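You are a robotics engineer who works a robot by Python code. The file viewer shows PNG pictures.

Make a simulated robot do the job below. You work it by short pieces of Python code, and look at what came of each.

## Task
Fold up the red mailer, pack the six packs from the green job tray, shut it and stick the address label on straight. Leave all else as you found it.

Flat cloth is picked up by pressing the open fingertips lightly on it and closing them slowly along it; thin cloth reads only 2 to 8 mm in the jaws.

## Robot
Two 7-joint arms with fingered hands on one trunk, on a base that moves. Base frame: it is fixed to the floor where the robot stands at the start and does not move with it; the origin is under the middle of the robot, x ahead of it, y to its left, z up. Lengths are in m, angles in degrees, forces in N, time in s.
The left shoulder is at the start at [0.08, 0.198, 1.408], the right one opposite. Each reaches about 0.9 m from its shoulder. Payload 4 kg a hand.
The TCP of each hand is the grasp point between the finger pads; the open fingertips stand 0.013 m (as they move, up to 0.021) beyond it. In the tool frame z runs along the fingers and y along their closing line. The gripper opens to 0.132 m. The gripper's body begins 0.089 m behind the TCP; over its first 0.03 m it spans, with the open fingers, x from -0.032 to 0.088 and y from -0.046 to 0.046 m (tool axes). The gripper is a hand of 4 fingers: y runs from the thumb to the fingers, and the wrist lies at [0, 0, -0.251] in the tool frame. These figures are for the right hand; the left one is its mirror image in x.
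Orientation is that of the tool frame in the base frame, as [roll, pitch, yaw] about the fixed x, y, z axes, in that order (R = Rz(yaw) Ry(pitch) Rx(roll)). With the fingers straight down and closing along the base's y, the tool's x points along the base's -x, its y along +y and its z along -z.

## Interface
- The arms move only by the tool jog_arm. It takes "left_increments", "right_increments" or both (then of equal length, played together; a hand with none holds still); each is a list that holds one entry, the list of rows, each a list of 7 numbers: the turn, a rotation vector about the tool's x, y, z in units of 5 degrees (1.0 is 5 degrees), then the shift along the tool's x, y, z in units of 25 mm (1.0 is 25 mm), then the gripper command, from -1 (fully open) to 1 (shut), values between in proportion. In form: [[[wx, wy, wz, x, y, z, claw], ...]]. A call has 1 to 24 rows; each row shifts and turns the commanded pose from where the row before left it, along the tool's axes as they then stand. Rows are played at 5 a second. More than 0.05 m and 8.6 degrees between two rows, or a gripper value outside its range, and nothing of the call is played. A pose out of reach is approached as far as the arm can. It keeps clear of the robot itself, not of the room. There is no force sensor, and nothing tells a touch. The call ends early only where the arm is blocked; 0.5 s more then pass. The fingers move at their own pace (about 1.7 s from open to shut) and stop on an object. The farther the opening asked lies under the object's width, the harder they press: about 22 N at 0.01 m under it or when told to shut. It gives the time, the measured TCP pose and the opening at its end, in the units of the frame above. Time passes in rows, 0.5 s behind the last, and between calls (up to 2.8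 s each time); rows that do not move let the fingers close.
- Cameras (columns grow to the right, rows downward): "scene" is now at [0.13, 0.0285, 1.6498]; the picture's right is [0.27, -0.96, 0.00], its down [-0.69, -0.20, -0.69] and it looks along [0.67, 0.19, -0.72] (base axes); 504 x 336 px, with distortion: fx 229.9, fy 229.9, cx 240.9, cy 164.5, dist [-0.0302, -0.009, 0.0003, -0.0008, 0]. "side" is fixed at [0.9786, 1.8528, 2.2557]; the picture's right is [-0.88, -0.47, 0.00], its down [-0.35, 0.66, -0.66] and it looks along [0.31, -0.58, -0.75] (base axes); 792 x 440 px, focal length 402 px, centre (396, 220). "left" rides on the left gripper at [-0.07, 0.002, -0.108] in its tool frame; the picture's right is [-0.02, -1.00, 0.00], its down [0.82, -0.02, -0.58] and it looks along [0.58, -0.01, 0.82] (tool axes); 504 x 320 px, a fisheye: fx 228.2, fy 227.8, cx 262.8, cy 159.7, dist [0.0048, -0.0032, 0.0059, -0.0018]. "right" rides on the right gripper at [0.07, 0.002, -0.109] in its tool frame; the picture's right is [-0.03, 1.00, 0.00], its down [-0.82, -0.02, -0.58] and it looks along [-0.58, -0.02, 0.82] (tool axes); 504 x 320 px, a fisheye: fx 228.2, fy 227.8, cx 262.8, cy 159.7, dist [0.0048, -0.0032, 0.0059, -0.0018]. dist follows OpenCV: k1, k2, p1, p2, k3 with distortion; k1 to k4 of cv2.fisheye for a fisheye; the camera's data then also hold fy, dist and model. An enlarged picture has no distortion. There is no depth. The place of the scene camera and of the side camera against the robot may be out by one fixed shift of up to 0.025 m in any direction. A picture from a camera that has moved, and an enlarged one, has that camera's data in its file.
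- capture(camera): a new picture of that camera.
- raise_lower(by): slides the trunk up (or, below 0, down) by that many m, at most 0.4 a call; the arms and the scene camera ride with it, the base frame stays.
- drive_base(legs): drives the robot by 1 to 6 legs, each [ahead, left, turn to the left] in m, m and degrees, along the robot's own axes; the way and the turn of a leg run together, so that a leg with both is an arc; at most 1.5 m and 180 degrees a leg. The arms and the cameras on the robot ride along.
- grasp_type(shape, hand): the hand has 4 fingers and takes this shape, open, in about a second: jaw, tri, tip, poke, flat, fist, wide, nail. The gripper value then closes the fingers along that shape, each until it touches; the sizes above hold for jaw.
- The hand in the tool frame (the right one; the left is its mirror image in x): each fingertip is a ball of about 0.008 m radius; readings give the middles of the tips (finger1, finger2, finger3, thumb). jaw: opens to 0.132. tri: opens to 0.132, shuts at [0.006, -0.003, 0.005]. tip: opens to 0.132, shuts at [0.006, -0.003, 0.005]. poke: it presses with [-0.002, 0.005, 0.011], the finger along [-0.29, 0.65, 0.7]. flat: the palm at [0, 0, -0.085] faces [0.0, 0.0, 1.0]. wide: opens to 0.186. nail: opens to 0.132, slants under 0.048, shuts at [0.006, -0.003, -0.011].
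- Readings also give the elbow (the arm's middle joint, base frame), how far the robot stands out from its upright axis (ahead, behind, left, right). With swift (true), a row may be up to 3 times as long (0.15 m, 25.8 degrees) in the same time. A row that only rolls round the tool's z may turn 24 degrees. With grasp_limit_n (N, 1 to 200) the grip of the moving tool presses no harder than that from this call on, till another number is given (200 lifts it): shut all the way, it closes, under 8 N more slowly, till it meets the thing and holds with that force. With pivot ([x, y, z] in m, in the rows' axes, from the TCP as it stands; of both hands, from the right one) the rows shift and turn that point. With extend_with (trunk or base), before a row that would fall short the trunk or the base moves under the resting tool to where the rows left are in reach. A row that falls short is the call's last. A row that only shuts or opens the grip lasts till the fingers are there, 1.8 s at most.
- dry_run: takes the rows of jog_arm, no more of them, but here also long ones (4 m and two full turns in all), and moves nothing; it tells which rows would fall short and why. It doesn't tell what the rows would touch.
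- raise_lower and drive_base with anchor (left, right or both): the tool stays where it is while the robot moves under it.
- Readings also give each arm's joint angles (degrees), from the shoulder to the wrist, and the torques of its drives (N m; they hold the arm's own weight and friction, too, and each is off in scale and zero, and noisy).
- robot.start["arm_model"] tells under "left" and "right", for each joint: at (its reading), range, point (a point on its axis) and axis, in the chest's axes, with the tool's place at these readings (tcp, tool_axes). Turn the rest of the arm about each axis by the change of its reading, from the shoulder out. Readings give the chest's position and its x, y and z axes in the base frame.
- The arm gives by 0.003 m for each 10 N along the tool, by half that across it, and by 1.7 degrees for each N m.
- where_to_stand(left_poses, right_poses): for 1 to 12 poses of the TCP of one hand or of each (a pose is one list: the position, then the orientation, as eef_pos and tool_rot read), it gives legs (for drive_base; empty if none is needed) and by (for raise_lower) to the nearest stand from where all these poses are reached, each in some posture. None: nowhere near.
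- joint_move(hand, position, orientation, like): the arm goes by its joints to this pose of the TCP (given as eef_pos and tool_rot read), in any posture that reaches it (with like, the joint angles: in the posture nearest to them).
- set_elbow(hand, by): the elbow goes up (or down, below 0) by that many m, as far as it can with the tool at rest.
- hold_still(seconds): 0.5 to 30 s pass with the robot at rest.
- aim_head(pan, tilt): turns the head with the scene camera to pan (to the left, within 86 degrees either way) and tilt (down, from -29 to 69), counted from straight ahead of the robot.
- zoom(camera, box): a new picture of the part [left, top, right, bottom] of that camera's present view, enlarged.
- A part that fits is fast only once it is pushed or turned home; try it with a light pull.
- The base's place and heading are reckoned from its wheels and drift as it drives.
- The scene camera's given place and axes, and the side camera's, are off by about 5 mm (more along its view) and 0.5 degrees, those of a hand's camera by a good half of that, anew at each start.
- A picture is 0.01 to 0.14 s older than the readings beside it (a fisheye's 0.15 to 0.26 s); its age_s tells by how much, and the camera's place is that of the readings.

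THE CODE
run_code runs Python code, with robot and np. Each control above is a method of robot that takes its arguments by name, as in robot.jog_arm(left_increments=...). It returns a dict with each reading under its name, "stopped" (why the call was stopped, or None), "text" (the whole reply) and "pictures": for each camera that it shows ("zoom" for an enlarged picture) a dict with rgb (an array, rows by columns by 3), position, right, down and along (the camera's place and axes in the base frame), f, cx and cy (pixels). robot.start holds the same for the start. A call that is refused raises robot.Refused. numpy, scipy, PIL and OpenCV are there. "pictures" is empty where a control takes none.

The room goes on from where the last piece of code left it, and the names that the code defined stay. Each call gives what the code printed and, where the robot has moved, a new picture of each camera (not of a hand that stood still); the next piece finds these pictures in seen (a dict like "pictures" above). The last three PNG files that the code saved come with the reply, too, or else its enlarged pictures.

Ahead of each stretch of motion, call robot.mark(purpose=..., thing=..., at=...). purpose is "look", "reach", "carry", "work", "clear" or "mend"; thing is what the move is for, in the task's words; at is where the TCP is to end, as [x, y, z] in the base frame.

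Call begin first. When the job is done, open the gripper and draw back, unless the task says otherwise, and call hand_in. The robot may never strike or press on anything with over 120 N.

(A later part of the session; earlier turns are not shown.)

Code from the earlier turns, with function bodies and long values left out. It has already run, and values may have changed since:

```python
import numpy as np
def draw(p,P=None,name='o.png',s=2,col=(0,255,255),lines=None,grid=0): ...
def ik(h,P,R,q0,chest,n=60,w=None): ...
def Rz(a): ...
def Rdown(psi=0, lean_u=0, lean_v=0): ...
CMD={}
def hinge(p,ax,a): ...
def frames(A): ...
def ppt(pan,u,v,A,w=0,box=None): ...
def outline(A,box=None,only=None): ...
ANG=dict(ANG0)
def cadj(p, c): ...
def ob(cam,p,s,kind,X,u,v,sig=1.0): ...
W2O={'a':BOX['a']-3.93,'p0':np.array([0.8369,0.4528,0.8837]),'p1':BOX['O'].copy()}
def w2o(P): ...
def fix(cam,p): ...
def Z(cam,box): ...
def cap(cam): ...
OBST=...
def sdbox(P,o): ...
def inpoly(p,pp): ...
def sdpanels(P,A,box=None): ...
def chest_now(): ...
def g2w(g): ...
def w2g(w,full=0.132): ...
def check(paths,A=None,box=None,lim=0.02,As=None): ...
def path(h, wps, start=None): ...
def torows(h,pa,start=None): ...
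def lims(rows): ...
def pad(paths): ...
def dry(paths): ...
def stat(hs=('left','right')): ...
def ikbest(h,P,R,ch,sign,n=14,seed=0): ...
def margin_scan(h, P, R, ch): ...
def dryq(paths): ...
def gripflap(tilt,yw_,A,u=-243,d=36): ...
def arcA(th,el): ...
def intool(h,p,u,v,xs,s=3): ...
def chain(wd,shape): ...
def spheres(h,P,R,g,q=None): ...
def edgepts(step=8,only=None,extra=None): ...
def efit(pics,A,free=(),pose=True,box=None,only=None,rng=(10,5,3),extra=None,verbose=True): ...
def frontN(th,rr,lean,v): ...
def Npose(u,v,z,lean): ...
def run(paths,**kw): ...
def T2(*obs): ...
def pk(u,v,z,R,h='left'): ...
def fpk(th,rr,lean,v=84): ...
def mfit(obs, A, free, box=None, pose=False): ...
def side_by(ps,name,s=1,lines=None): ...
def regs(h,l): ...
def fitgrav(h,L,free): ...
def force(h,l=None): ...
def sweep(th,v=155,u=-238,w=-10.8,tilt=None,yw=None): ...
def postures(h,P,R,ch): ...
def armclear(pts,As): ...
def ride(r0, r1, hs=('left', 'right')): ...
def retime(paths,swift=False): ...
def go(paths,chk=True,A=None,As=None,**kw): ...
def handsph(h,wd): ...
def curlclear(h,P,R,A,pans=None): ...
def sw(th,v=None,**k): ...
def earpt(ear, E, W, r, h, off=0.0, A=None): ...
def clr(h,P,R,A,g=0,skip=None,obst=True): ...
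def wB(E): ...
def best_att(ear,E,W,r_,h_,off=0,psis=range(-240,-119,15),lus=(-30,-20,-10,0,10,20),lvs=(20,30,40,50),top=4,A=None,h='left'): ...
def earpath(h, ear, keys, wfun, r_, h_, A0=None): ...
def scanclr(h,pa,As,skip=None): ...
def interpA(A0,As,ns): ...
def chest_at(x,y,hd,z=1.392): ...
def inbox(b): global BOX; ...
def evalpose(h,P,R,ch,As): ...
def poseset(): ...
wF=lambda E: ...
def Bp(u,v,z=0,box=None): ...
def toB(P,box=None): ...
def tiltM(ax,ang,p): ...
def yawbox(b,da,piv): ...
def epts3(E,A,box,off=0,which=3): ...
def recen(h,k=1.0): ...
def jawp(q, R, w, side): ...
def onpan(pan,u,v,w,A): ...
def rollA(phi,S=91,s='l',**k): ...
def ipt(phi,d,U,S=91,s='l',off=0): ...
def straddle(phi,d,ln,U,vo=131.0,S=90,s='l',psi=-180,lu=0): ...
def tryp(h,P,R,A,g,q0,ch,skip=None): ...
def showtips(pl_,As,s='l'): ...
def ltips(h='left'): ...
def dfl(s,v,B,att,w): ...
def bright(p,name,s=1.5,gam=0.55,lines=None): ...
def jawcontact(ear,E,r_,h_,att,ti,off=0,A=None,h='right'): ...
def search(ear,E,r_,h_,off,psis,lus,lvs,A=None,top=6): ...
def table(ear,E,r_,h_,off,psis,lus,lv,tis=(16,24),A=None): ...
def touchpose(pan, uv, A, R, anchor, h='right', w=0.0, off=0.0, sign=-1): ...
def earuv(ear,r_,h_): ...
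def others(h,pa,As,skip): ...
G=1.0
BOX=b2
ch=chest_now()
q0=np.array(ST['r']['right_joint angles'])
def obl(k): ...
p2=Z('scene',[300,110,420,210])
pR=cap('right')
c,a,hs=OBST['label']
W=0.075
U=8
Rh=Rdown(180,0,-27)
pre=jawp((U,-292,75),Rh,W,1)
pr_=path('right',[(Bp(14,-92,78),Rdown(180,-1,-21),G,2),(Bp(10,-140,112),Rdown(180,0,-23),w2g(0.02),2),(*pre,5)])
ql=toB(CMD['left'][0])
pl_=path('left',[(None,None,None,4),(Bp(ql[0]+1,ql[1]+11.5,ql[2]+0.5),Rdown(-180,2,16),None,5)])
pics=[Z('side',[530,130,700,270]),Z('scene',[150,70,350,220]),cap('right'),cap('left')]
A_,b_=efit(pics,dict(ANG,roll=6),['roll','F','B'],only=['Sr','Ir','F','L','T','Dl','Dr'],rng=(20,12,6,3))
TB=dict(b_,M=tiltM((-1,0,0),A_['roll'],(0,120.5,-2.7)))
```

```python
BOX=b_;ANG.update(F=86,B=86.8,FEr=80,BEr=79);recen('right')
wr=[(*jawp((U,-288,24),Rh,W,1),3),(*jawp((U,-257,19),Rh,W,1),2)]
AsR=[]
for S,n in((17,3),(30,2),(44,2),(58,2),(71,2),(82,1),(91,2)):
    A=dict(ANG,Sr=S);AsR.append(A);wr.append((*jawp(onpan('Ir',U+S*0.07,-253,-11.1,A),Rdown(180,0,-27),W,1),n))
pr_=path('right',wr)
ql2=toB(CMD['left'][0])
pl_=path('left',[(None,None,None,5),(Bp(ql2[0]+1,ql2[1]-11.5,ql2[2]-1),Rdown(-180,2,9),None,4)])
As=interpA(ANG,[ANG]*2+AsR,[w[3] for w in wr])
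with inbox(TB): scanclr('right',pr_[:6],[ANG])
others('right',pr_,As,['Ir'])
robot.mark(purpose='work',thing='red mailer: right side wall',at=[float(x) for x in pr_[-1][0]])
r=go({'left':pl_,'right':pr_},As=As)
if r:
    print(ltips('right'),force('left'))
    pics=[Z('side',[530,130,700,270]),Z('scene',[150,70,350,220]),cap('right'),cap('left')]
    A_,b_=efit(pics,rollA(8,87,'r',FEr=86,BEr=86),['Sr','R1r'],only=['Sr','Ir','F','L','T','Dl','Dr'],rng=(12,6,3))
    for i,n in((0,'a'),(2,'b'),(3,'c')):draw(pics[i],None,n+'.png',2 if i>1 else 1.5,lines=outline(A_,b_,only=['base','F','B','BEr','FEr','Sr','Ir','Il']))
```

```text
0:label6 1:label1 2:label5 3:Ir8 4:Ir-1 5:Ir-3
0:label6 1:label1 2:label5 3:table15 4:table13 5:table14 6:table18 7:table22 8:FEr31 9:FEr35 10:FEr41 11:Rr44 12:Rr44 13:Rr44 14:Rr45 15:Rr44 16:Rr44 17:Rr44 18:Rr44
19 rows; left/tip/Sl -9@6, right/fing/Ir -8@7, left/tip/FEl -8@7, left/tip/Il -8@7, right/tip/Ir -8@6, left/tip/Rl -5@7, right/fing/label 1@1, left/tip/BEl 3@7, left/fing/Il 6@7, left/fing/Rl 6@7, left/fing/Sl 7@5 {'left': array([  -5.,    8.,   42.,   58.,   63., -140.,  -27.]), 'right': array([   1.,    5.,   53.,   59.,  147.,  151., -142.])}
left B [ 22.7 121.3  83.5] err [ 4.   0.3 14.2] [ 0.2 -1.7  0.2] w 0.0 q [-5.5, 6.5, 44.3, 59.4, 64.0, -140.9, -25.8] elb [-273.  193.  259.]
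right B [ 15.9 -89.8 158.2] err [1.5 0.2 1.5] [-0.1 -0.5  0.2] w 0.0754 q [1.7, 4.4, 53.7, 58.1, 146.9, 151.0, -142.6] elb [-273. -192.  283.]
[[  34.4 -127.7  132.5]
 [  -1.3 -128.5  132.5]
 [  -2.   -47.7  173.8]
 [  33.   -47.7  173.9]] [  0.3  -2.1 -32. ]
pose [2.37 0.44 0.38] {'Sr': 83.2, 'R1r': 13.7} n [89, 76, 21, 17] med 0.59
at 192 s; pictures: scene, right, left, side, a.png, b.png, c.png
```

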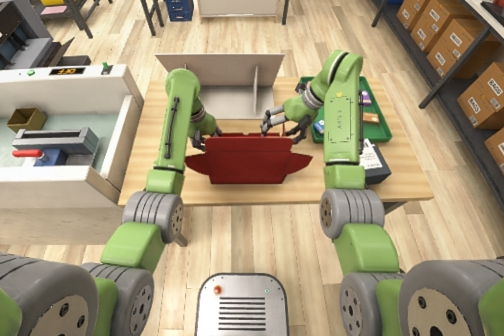

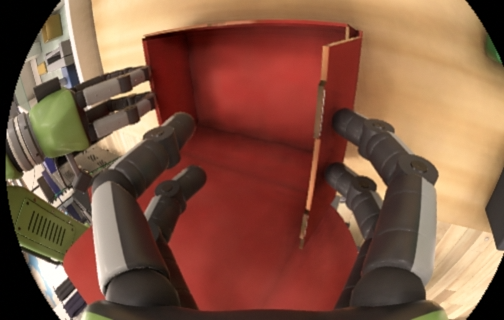

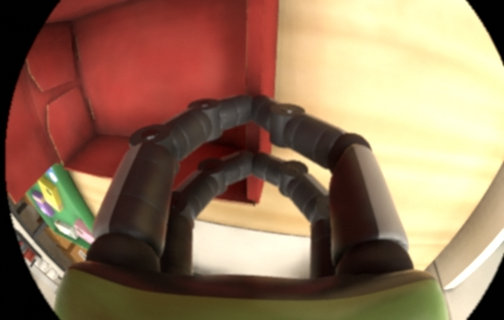

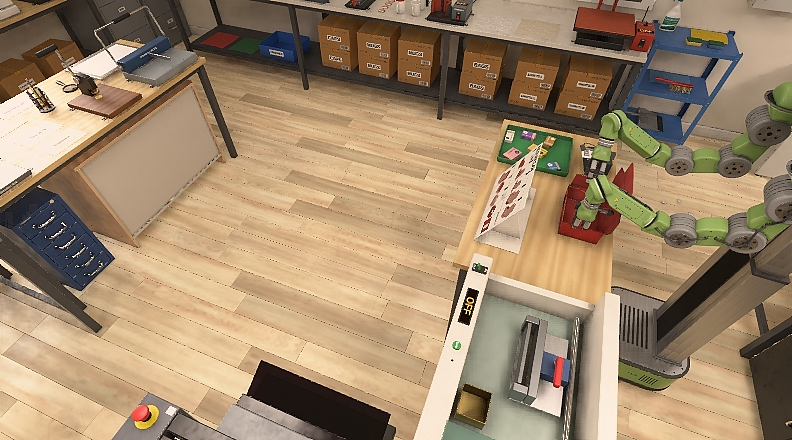

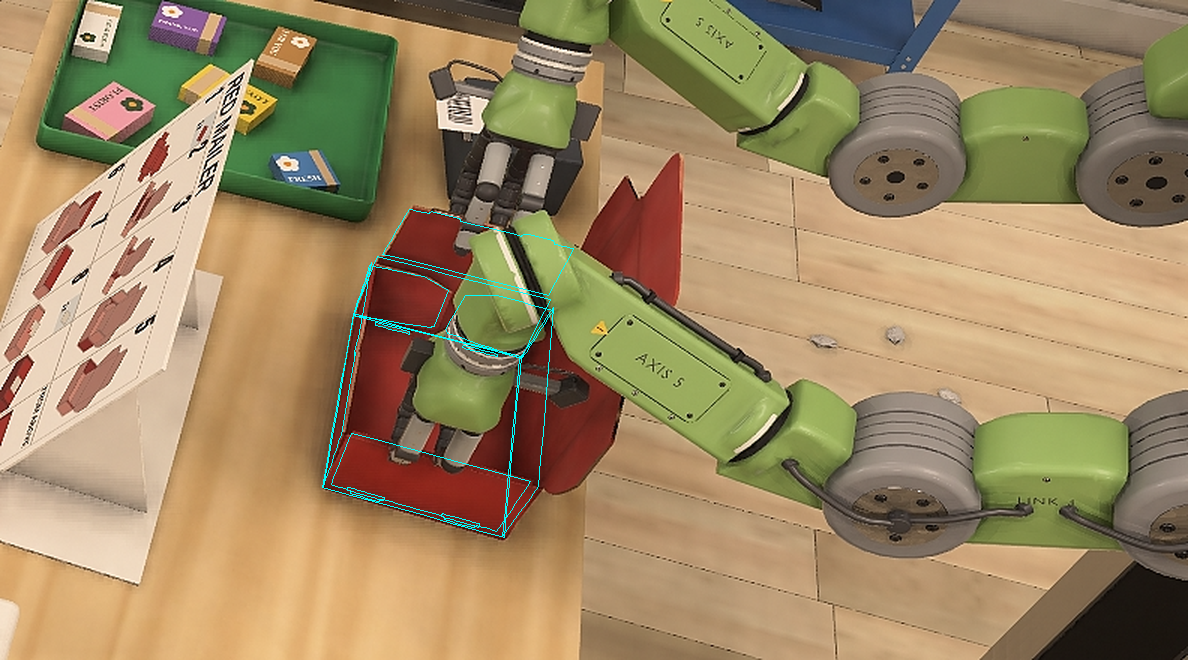

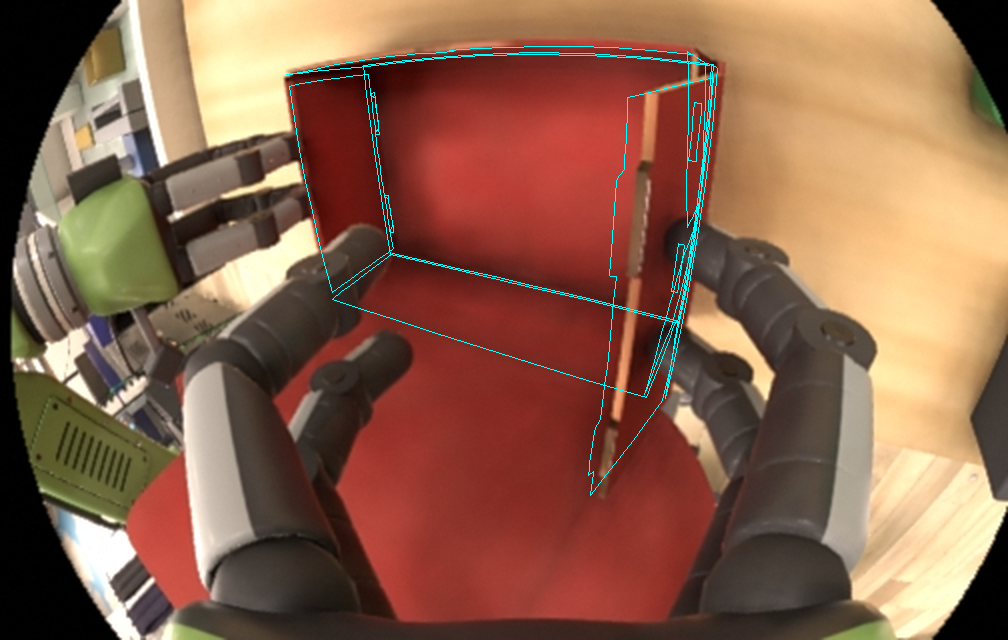

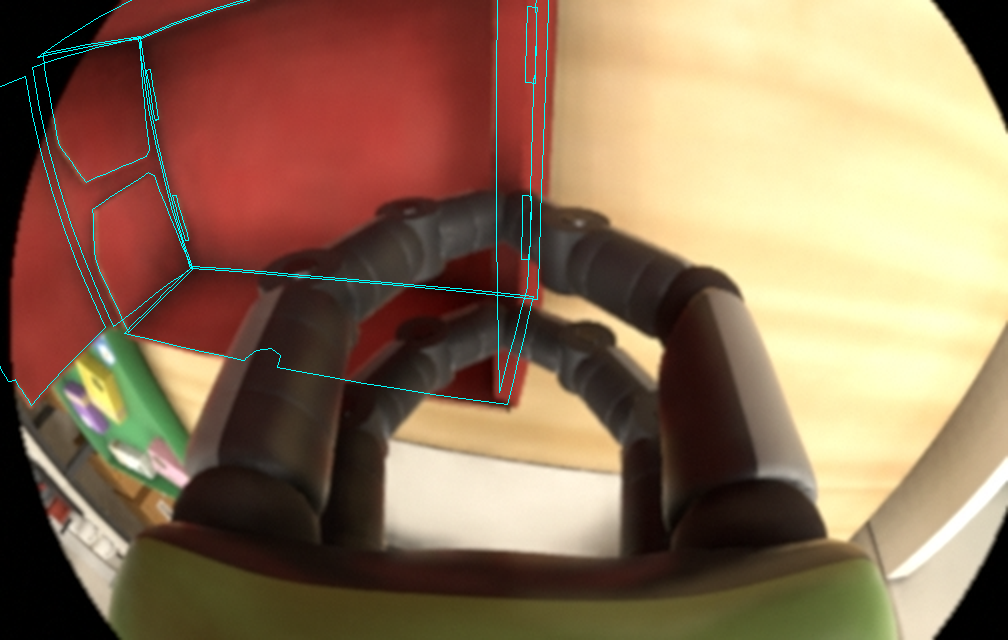

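```python
BOX={'O':(BOX['O']+b_['O'])/2,'a':(BOX['a']+b_['a'])/2};ANG.update(rollA(12,85,'r',FEr=87,BEr=87));recen('right');U=15
kf=[(12,53,29,0.075,1,2),(30,53,32,0.075,1,2),(47,53,34,0.075,1,2),(61,49,35,0.06,1,2),(62,41,34,0.04,1,2),(62,30,29,0.022,1,2),(63,60,21,0.034,-1,2),(66,55,20,0.066,-1,3)]
wr=[(*jawp(ipt(phi,d,U,91,'r'),Rdown(180,2,-ln),w,sd),n) for phi,d,ln,w,sd,n in kf]
ks=[(77,52,31,133,2,3),(90,51,28,132.5,4,2),(104,50,24,132,6,2)]
for phi,d,ln,vo,lu,n in ks:
    w_=straddle(phi,d,ln,U,vo=vo,S=90,s='r',psi=180,lu=lu);print(g2w(w_[2]));wr.append((w_[0],w_[1],w2g(0.061),n))
pr_=path('right',wr);As=interpA(ANG,[rollA(k[0],91,'r',FEr=90,BEr=90) for k in kf+ks],[w[3] for w in wr]);showtips(pr_,As,'r');check({'right':pr_},As=As);print(dryq(retime({'right':pr_})),len(retime({'right':pr_})['right']))
```

```text
0.060094595576758975
0.060849523703374604
0.05818943235691614
0 75 [-43. 176.] [-123.  133.] [62.2  0.3]
1 75 [-37. 176.] [-116.  132.] [60.5  0.6]
2 75 [-29. 177.] [-108.  131.] [58.   0.8]
3 75 [-21. 177.] [-99. 129.] [57.6  0.6]
4 75 [-13. 175.] [-89. 126.] [59.1 -0.4]
5 75 [ -8. 172.] [-84. 121.] [58.7  0.6]
6 68 [-12. 163.] [-80. 115.] [50.9  1. ]
7 60 [-15. 153.] [-77. 109.] [44.1  0.6]
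8 50 [-24. 144.] [-78. 107.] [32.4 -0.4]
9 40 [-37. 136.] [-84. 105.] [20.1  0.6]
10 31 [-49. 127.] [-89. 102.] [7.4 0.5]
11 22 [-60. 118.] [-93. 100.] [1.9 0.6]
12 28 [-63. 115.] [-103.   97.] [1.4 2.6]
13 34 [-66. 113.] [-113.   95.] [0.6 5. ]
14 45 [-68. 111.] [-125.   90.] [1.6 6.5]
15 55 [-70. 110.] [-137.   85.] [ 2.2 12.5]
16 66 [-69. 108.] [-146.   80.] [ 0.6 18. ]
17 64 [-69. 105.] [-142.   73.] [ 2.  13.7]
18 63 [-68. 102.] [-138.   66.] [2.1 8.9]
19 61 [-67.  98.] [-133.   59.] [2.  4.4]
20 61 [-66.  92.] [-133.   54.] [1.8 3.8]
21 61 [-65.  86.] [-133.   50.] [1.6 3.5]
22 61 [-64.  80.] [-133.   46.] [1.7 3.6]
23 61 [-63.  74.] [-133.   42.] [2.1 4. ]
24 rows; left/tip/Il -7@0, left/tip/FEl -4@0, left/tip/Rl -3@0, left/tip/Sl -2@0, right/tip/Ir -1@8, right/tip/Sr 3@21, left/tip/BEl 3@0, right/tip/FEr 6@21, right/tip/BEr 6@21, right/tip/Rr 6@14, left/fing/Rl 7@0, left/fing/Il 7@0 {'right': array([   1.,   14.,   33.,   57.,  151.,  140., -137.])}
every row is in reach 24
at 192 s; pictures: scene, side
```

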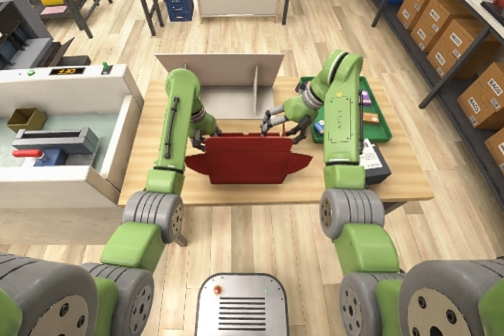

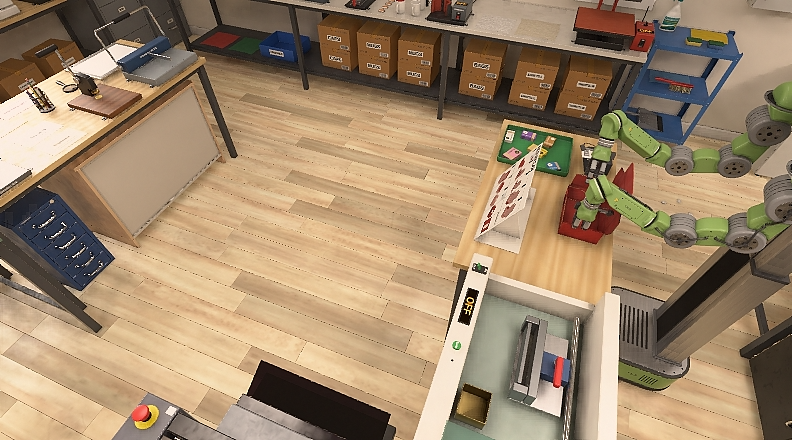

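```python
pr_[17]=pr_[17][:2]+(w2g(0.066),);pr_[18]=pr_[18][:2]+(w2g(0.061),)
robot.mark(purpose='work',thing='red mailer: roll the right inner wall over',at=[float(x) for x in pr_[-1][0]])
r=go({'right':pr_},chk=False);print(ltips('right'),force('left'))
pics=[Z('side',[550,150,660,260]),cap('right'),Z('left',[0,0,140,190])]
A_=rollA(103,89,'r',FEr=88,BEr=88)
for i,n in((0,'a'),(1,'b'),(2,'c')):draw(pics[i],None,n+'.png',2 if i else 1.5,lines=outline(A_,BOX,only=['base','F','B','BEr','FEr','Sr','Ir','Il']))
```

```text
right B [ 16.  -98.1  77.4] err [ 2.1  2.  14.9] [-0.6 -0.4 -0.1] w 0.0549 q [1.2, 11.7, 40.3, 52.0, 150.7, 140.1, -137.6] elb [-260. -190.  269.]
[[  32.2 -130.9   56.8]
 [  -1.4 -106.7   81.1]
 [  -1.3  -62.8   89.2]
 [  35.3  -61.1   85.3]] [ -8.   -1.1 -28.4]
at 198 s; pictures: scene, right, side, a.png, b.png, c.png
```

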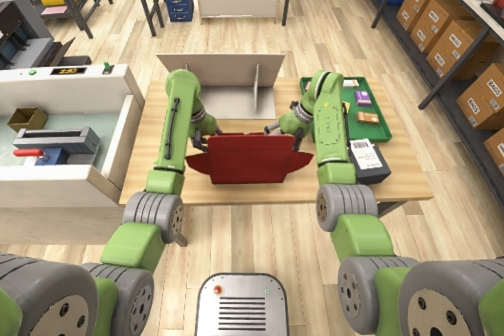

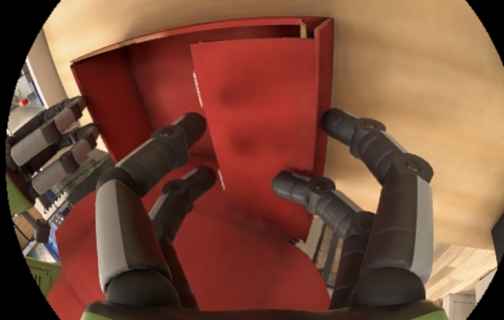

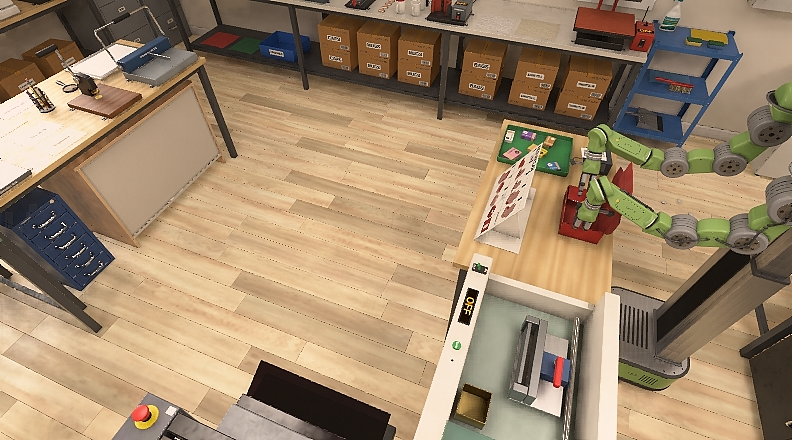

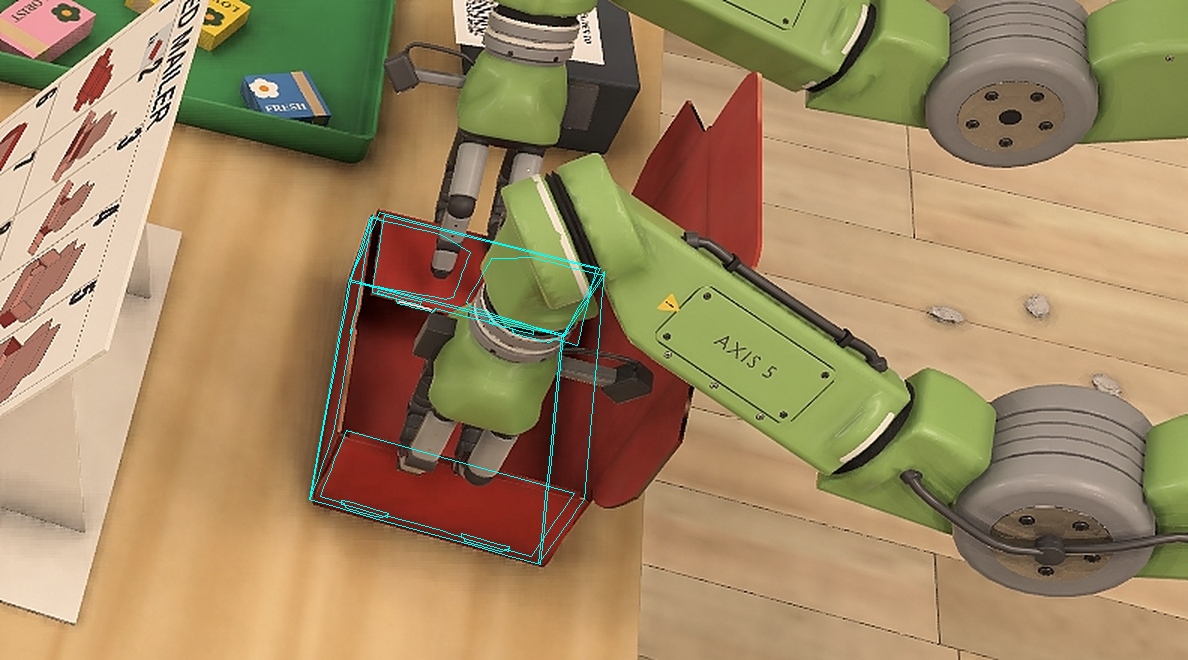

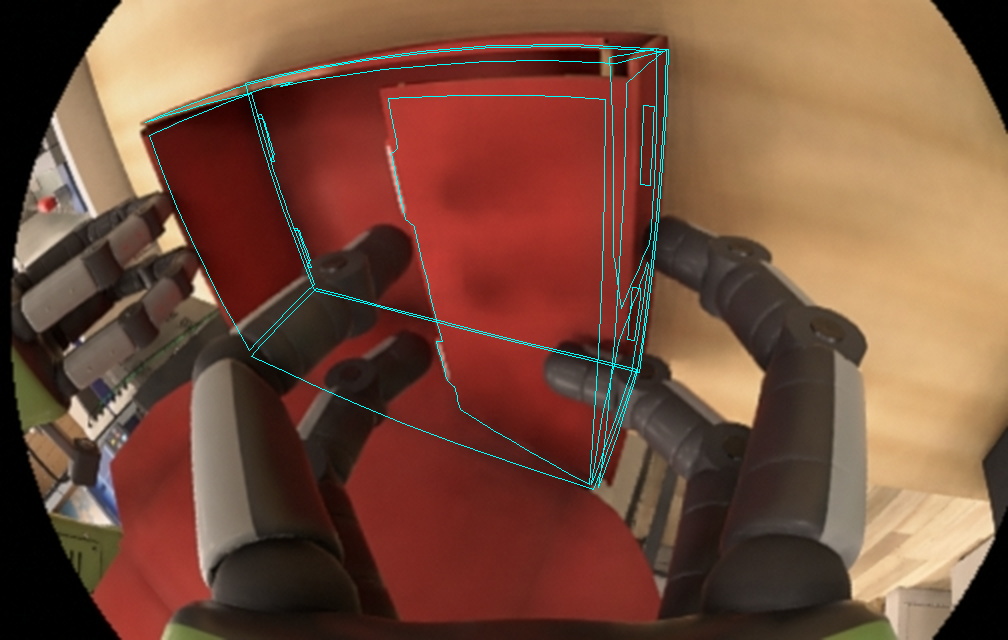

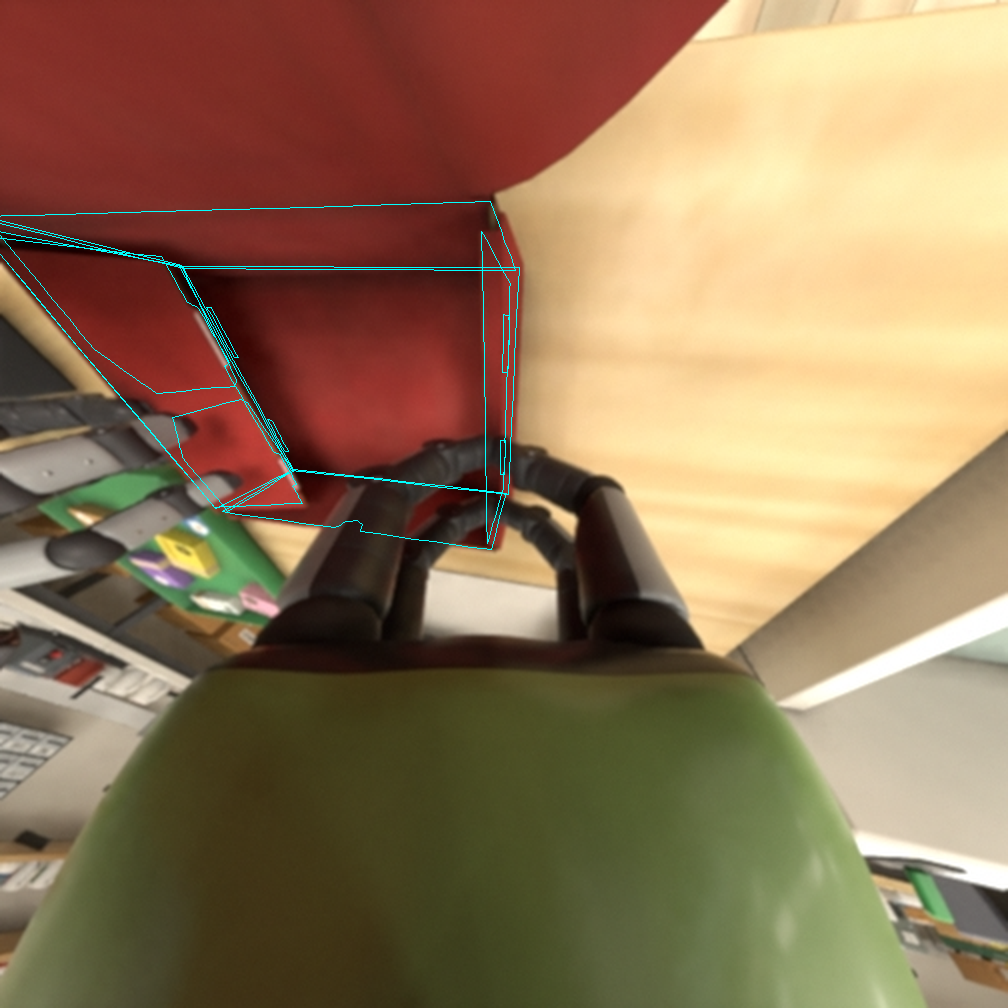

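```python
w_=jawp(ipt(68,54,U,90,'r'),Rdown(180,2,-10),0.072,-1)
pr_=path('right',[(w_[0],w_[1],w2g(0.072),4)])
robot.mark(purpose='mend',thing='red mailer: free the finger caught on the right inner wall',at=[float(x) for x in w_[0]])
r=go({'right':pr_},chk=False);print(ltips('right'))
p=cap('right');draw(p,None,'b.png',2,lines=outline(rollA(68,90,'r',FEr=90,BEr=90),BOX,only=['base','F','B','Sr','Ir']))
```

```text
right B [  16.2 -114.1  104.8] err [1.3 0.4 0.9] [ 0.2 -0.7  0.1] w 0.0578 q [-3.9, 5.4, 51.6, 54.0, 133.0, 145.4, -141.1] elb [-272. -175.  276.]
[[  34.4 -143.    94.9]
 [  -1.8 -158.    90.8]
 [  -2.7  -82.9  106.7]
 [  33.6  -79.2  107. ]]
at 200 s; pictures: scene, right, side, b.png
```

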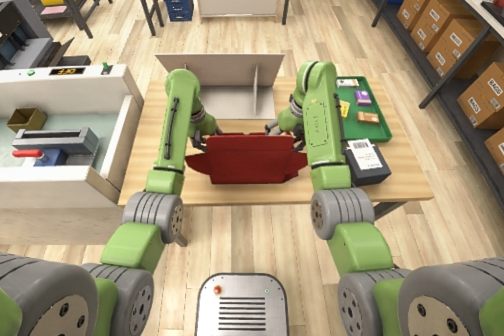

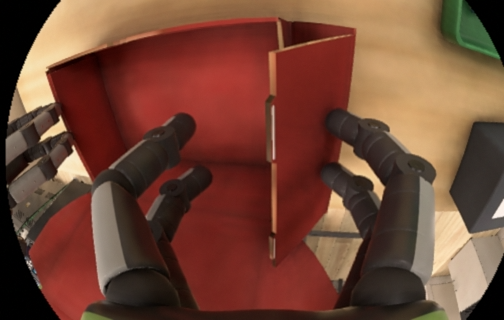

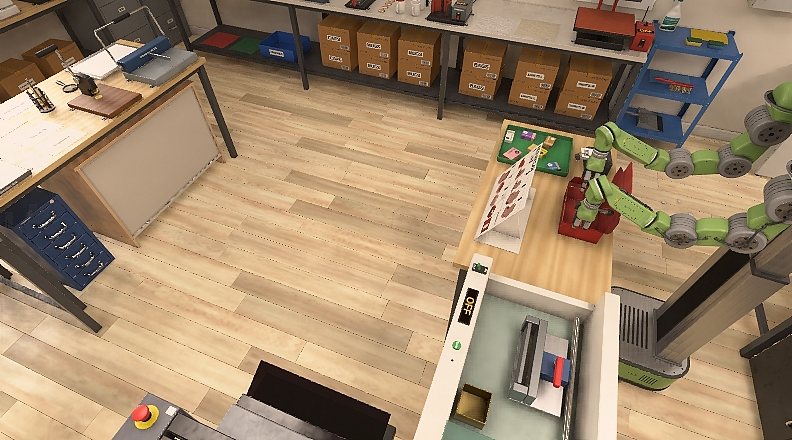

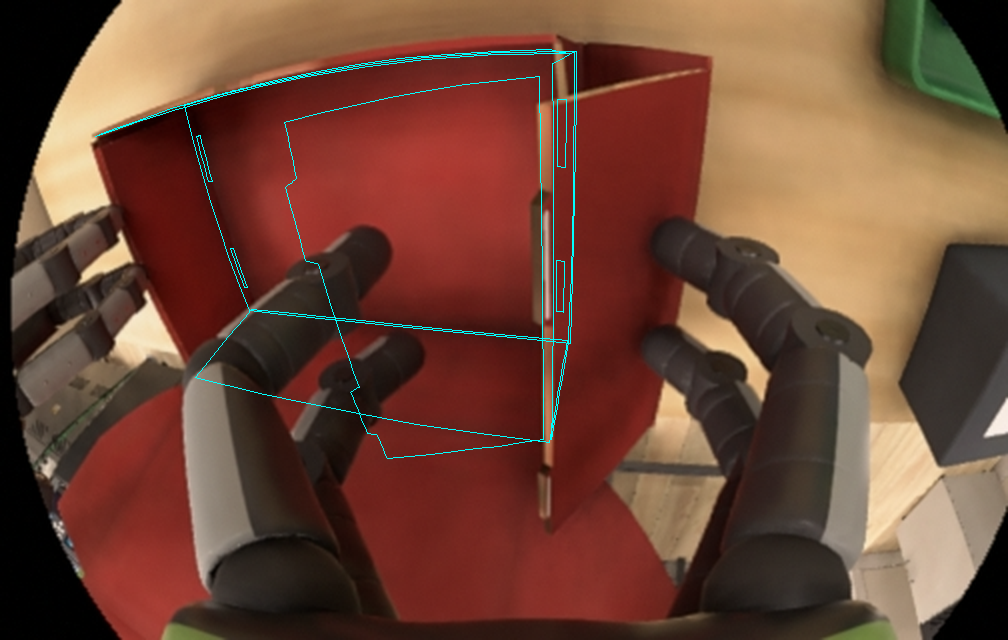

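```python
recen('right');W=0.064;gW=w2g(W)
wr=[(Bp(15,-150,140),Rdown(180,2,-20),gW,3),(Bp(15,-208,142),Rdown(180,2,-27),gW,2),(*jawp((15,-198,114),Rdown(180,2,-27),W,-1),2)]
sp=[(49,48,55,27,2),(59,56,55,27,2),(69,66,54,27,2),(78,78,53,27,2),(85,91,52,26,2),(89,105,50,24,3)]
wr+=[(*jawp(ipt(phi,d,U,S,'r'),Rdown(180,2+(phi>85)*3,-ln),W,-1),n) for S,phi,d,ln,n in sp]
pr_=path('right',wr);A0=rollA(47,47,'r');As=interpA(rollA(55,60,'r'),[rollA(50,52,'r'),A0,A0]+[rollA(k[1],k[0],'r') for k in sp],[w[3] for w in wr]);showtips(pr_,As,'r');others('right',pr_,As,['Ir']);print(dryq(retime({'right':pr_})),len(retime({'right':pr_})['right']))
```

```text
0 69 [-78. 127.] [-161.  107.] [48.2  5.1]
1 67 [-92. 141.] [-172.  118.] [41.9 13. ]
2 64 [-111.  149.] [-186.  122.] [34.3 21.6]
3 64 [-140.  153.] [-213.  121.] [18.9 42.4]
4 64 [-170.  156.] [-241.  119.] [16.  63.8]
5 64 [-189.  135.] [-260.   99.] [12.6 81. ]
6 64 [-198.  114.] [-269.   78.] [20.1 88.7]
7 64 [-189.  115.] [-260.   78.] [13.6 81.1]
8 64 [-173.  116.] [-245.   80.] [ 0.6 66.9]
9 64 [-159.  120.] [-230.   83.] [ 0.7 59.2]
10 64 [-144.  122.] [-215.   86.] [ 0.6 50.4]
11 64 [-129.  121.] [-200.   85.] [ 0.5 40.8]
12 64 [-114.  119.] [-185.   82.] [ 0.6 31.5]
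13 64 [-100.  114.] [-171.   77.] [ 0.6 21.4]
14 64 [-88. 107.] [-159.   70.] [ 0.6 14.1]
15 64 [-78.  98.] [-149.   62.] [-0.2  9.7]
16 64 [-71.  90.] [-143.   55.] [0.6 8.1]
17 64 [-68.  83.] [-141.   49.] [-0.3  7.4]
18 64 [-66.  78.] [-139.   44.] [-0.3  7.2]
19 64 [-66.  73.] [-139.   41.] [0.6 7.9]
0:Rr30 1:Rr43 2:Rr52 3:Rr64 4:Dr81 5:label60 6:label42 7:Rr48 8:Rr46 9:Rr45 10:Rr46 11:Rr41 12:Rr31 13:Sr21 14:Sr14 15:Sr10 16:Sr8 17:Sr7 18:Sr7 19:BEr8
every row is in reach 20
at 200 s; pictures: scene, side
```

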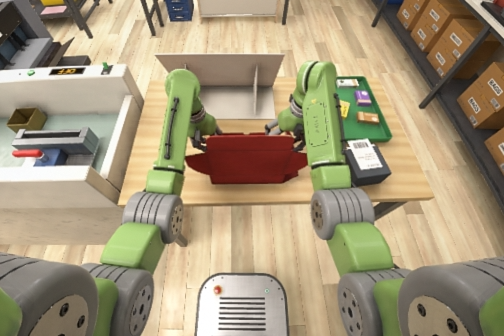

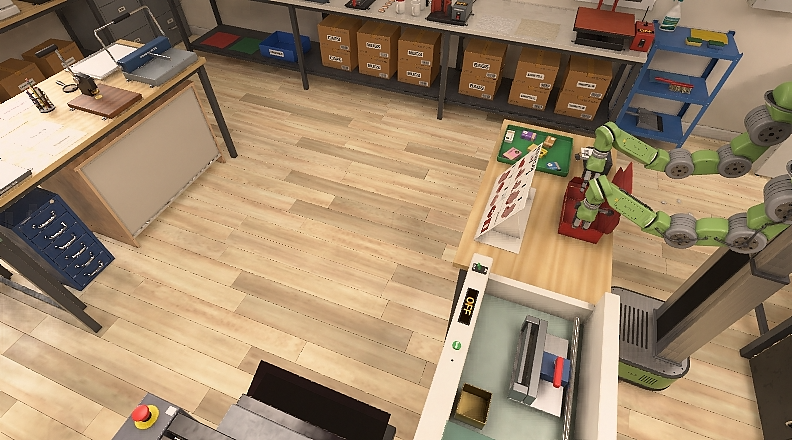

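```python
wr=[(Bp(15,-150,141),Rdown(180,2,-20),gW,3),(Bp(15,-208,142),Rdown(180,2,-27),gW,2),(*jawp((15,-198,108),Rdown(180,2,-27),W,-1),2)]
sp=[(49,48,49,27,2),(59,56,50,27,2),(69,66,51,27,2),(78,78,52,27,2),(85,91,52,26,2)]
wr+=[(*jawp(ipt(phi,d,U,S,'r'),Rdown(180,2+(phi>85)*2,-ln),W,-1),n) for S,phi,d,ln,n in sp]
w_=straddle(106,50,24,U,vo=132,S=90,s='r',psi=180,lu=5);wr.append((*w_,3));print(g2w(w_[2]))
pr_=path('right',wr);pr_=[(P,R,gW if i<18 else w_[2]) for i,(P,R,g) in enumerate(pr_)]
robot.mark(purpose='mend',thing='red mailer: roll the right inner wall over again',at=[float(x) for x in pr_[-1][0]])
r=go({'right':pr_},chk=False);print(ltips('right'),force('left'))
pics=[Z('side',[550,150,660,260]),cap('right'),Z('left',[30,20,130,150])]
A_=rollA(105,89,'r',FEr=88,BEr=88)
for i,n in((0,'a'),(1,'b')):draw(pics[i],None,n+'.png',2 if i else 1.5,lines=outline(A_,BOX,only=['base','F','B','BEr','FEr','Sr','Ir','Il']))
bright(pics[2],'c.png',1.5,0.7)
```

```text
0.05813018376431813
right B [ 13.4 -98.4  61.3] err [-0.6  1.7  0.7] [ 0.1 -0.1  0.1] w 0.0589 q [1.3, 8.0, 44.1, 48.7, 155.7, 133.1, -134.6] elb [-274. -189.  266.]
[[  29.7 -130.9   39.4]
 [  -5.6 -131.5   43. ]
 [  -3.5  -62.6   73.4]
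 [  32.5  -62.8   70.3]] [ -2.6  -0.4 -30.3]
at 204 s; pictures: scene, right, side, a.png, b.png, c.png
```

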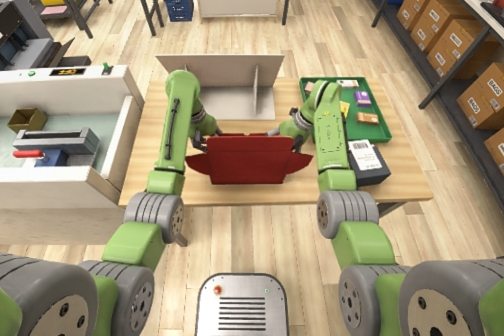

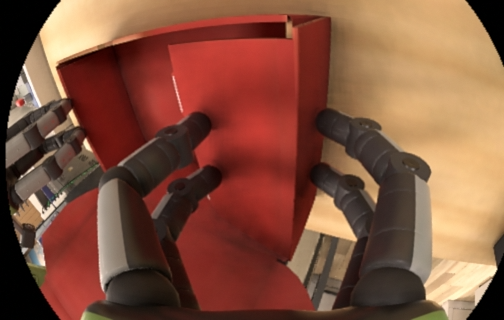

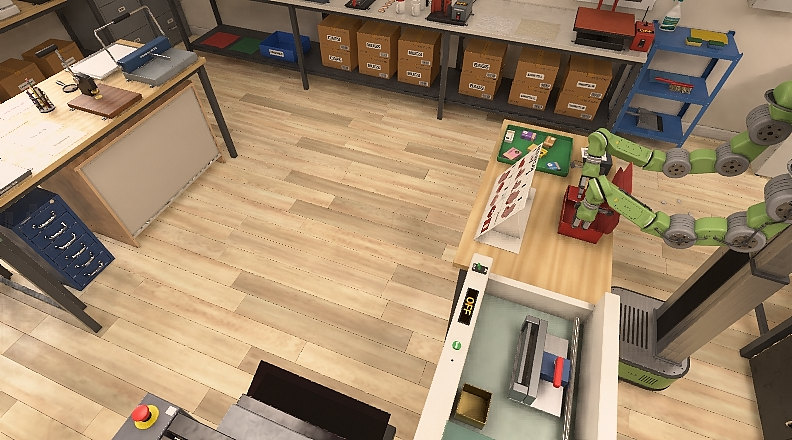

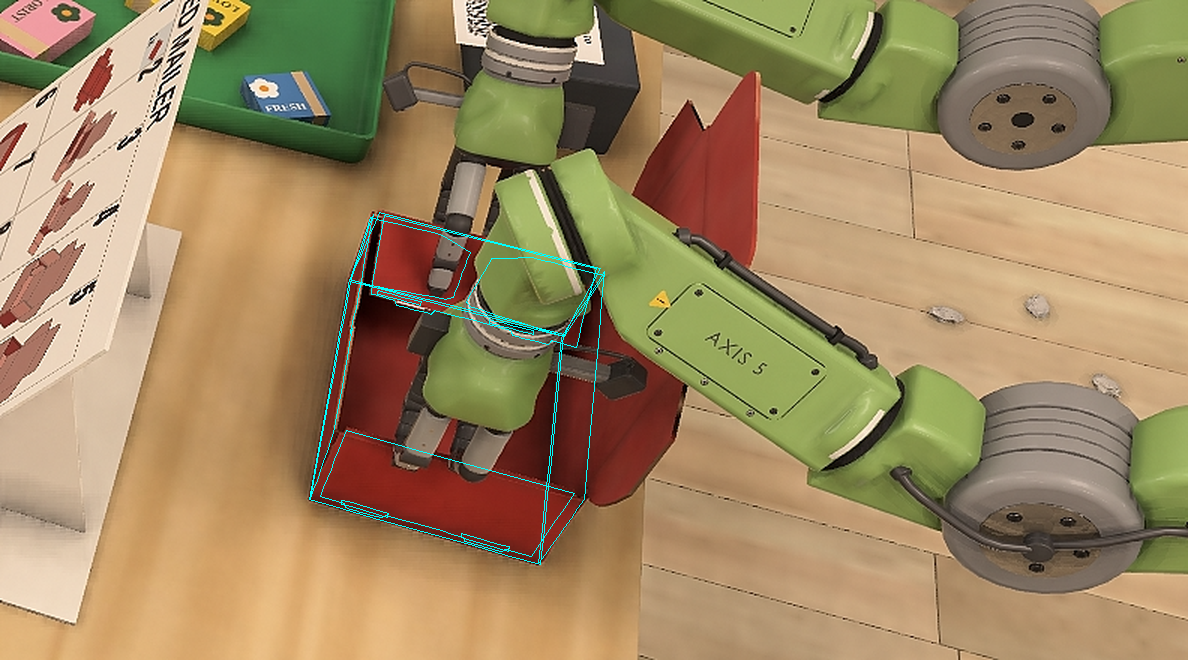

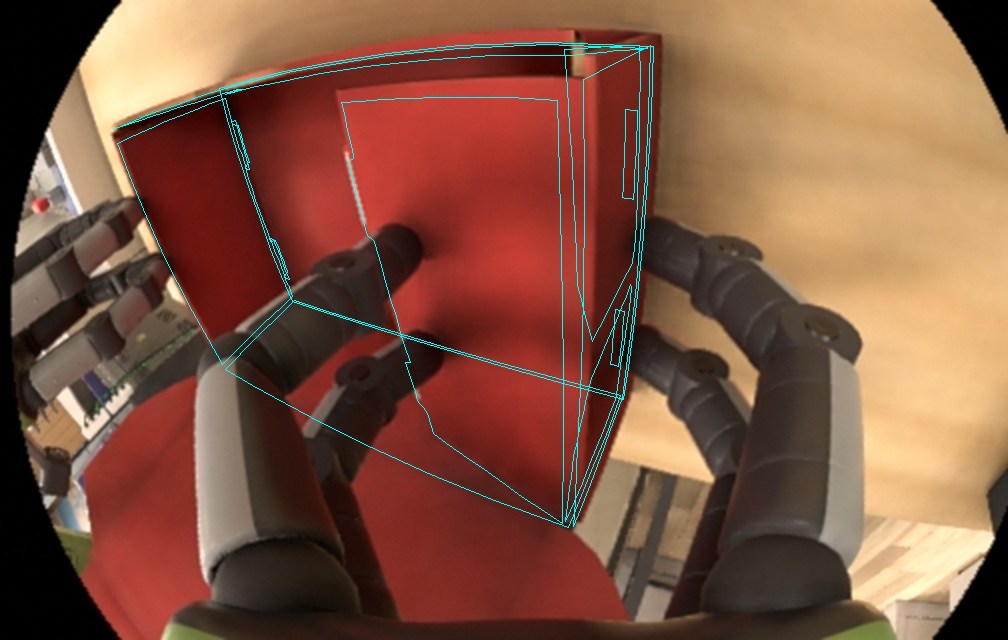

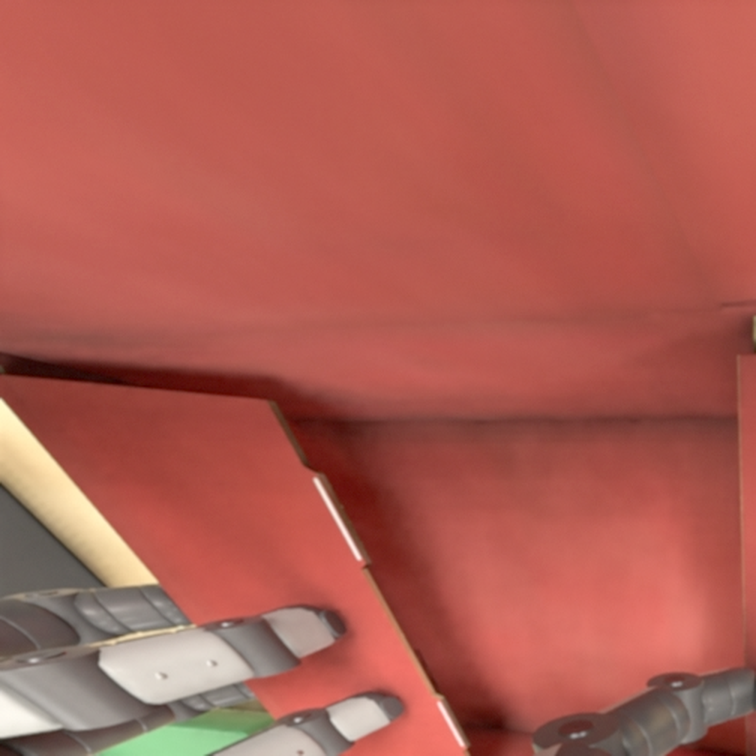

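```python
BOX=dict(BOX,O=Bp(2.5,0,0));recen('right');U=13
kf=[(123,48,20,8,3),(141,46,18,11,2),(159,45,17,14,3)]
wr=[(*straddle(phi,d,ln,U,vo=131.5,S=90,s='r',psi=180,lu=lu),n) for phi,d,ln,lu,n in kf]
wr+=[(Bp(U,-117,37),Rdown(180,15,-17),w2g(0.012),2),(None,None,1.0,1),(Bp(U-0.5,-117,30),Rdown(180,15,-15),1.0,1),(Bp(U-2,-116.5,23),Rdown(180,16,-4),1.0,4)]
pr_=path('right',wr)
robot.mark(purpose='work',thing='red mailer: press the right inner wall home',at=[float(x) for x in Bp(U,-117,33)])
r=go({'right':pr_},A=rollA(180,90,'r',FEr=90,BEr=90));print(ltips('right'))
p3=Z('left',[66,28,96,68]);p4=Z('left',[75,88,105,128]);p5=cap('right')
bright(p3,'a.png',1.5);bright(p4,'b.png',1.5);draw(p5,None,'c.png',2,lines=outline(rollA(180,90,'r'),BOX,only=['base','F','B','Sr','Ir','Il']))
```

```text
16 rows; right/tip/Sr -7@10, right/tip/FEr -4@10, right/tip/BEr -4@10, right/tip/Ir -3@15, right/fing/Ir -1@10, right/fing/FEr 2@10, right/fing/Rr 4@10, right/fing/Sr 5@15, right/tip/base 5@15, right/fing/BEr 5@11, right/tip/table 7@15, right/arm/T 8@15, right/arm/L 17@15, right/arm/Dr 19@15 {'right': array([  -6.,   25.,   35.,   30.,  137.,  133., -133.])}
right B [  13.9 -114.2   32. ] err [2.9 2.3 9. ] [ 1.  -1.3 -0.2] w 0.0289 q [-5.8, 22.7, 37.3, 31.6, 136.7, 134.2, -133.4] elb [-224. -160.  300.]
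[[  30.2 -130.4   23.6]
 [  -3.8 -129.5   32.5]
 [  -2.8  -99.2   37. ]
 [  31.3  -96.4   26.5]]
at 208 s; pictures: scene, right, side, a.png, b.png, c.png
```

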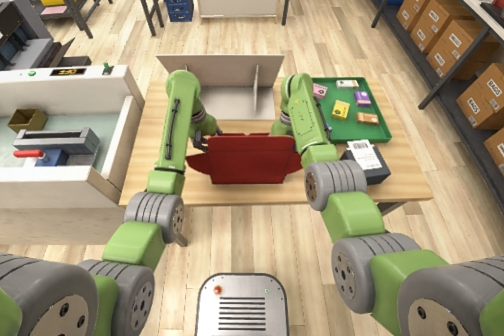

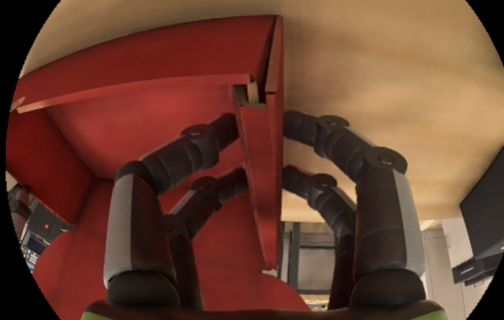

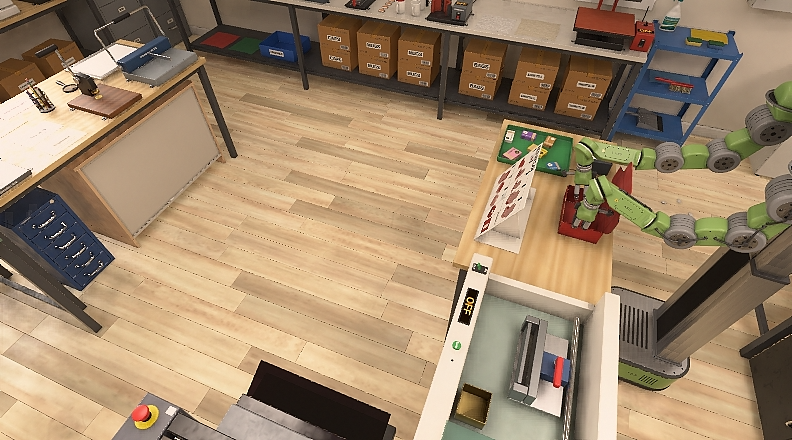

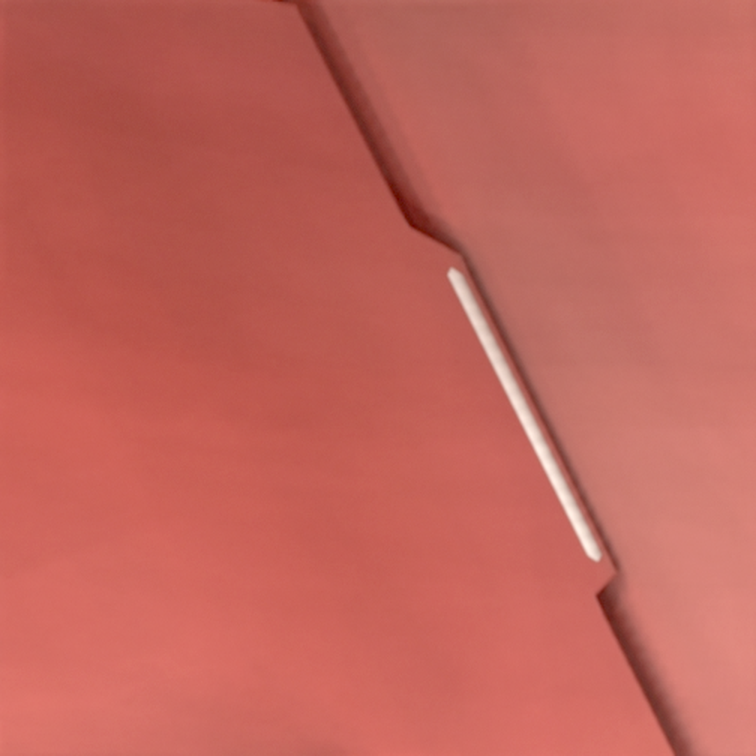

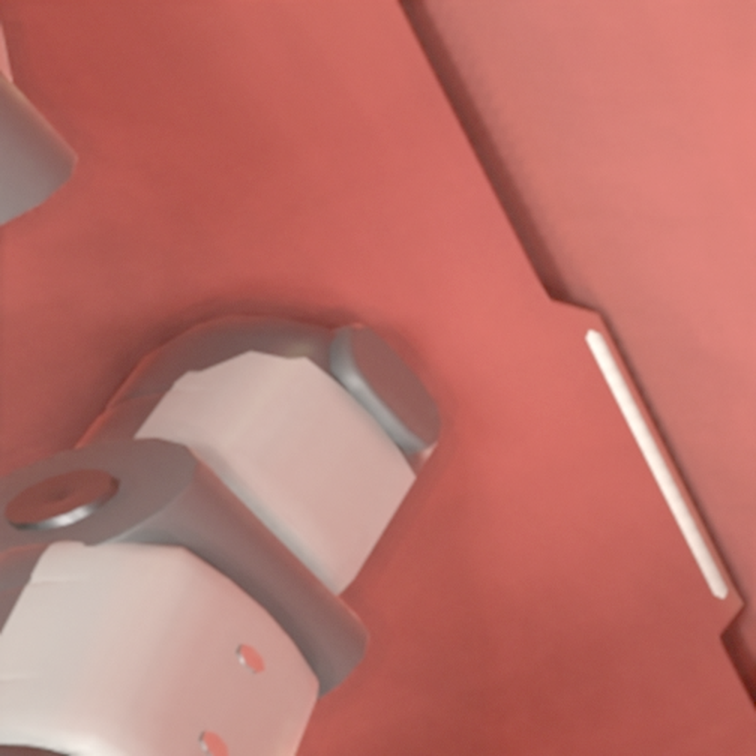

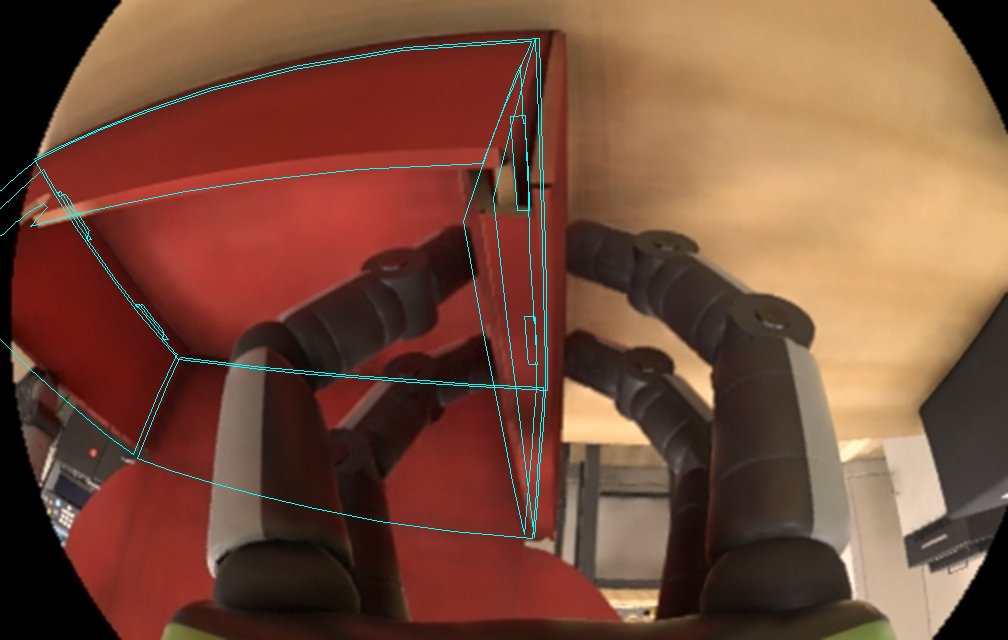

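```python
pr_=path('right',[(Bp(U,-117.5,32),Rdown(180,15,-6),1.0,2),(Bp(U,-119,36),Rdown(180,15,-21),1.0,4)])
r=go({'right':pr_},chk=False);print(ltips('right'))
p3=Z('left',[62,22,92,62]);p4=Z('left',[72,85,102,125]);p5=cap('right')
bright(p3,'a.png',1.5);bright(p4,'b.png',1.5);draw(p5,None,'c.png',2,lines=outline(rollA(180,90,'r'),BOX,only=['base','F','B','Sr','Ir','Il']))
```

```text
right B [  13.2 -120.5   32.6] err [ 0.2 -1.5 -3.4] [-0.2 -0.3  0. ] w 0.0227 q [2.1, 21.0, 35.7, 34.3, 151.0, 134.3, -136.9] elb [-235. -193.  291.]
[[  29.  -130.4   23.8]
 [  -5.8 -129.8   33.2]
 [  -3.  -110.1   39.3]
 [  31.4 -109.3   31.1]]
at 210 s; pictures: scene, right, side, a.png, b.png, c.png
```

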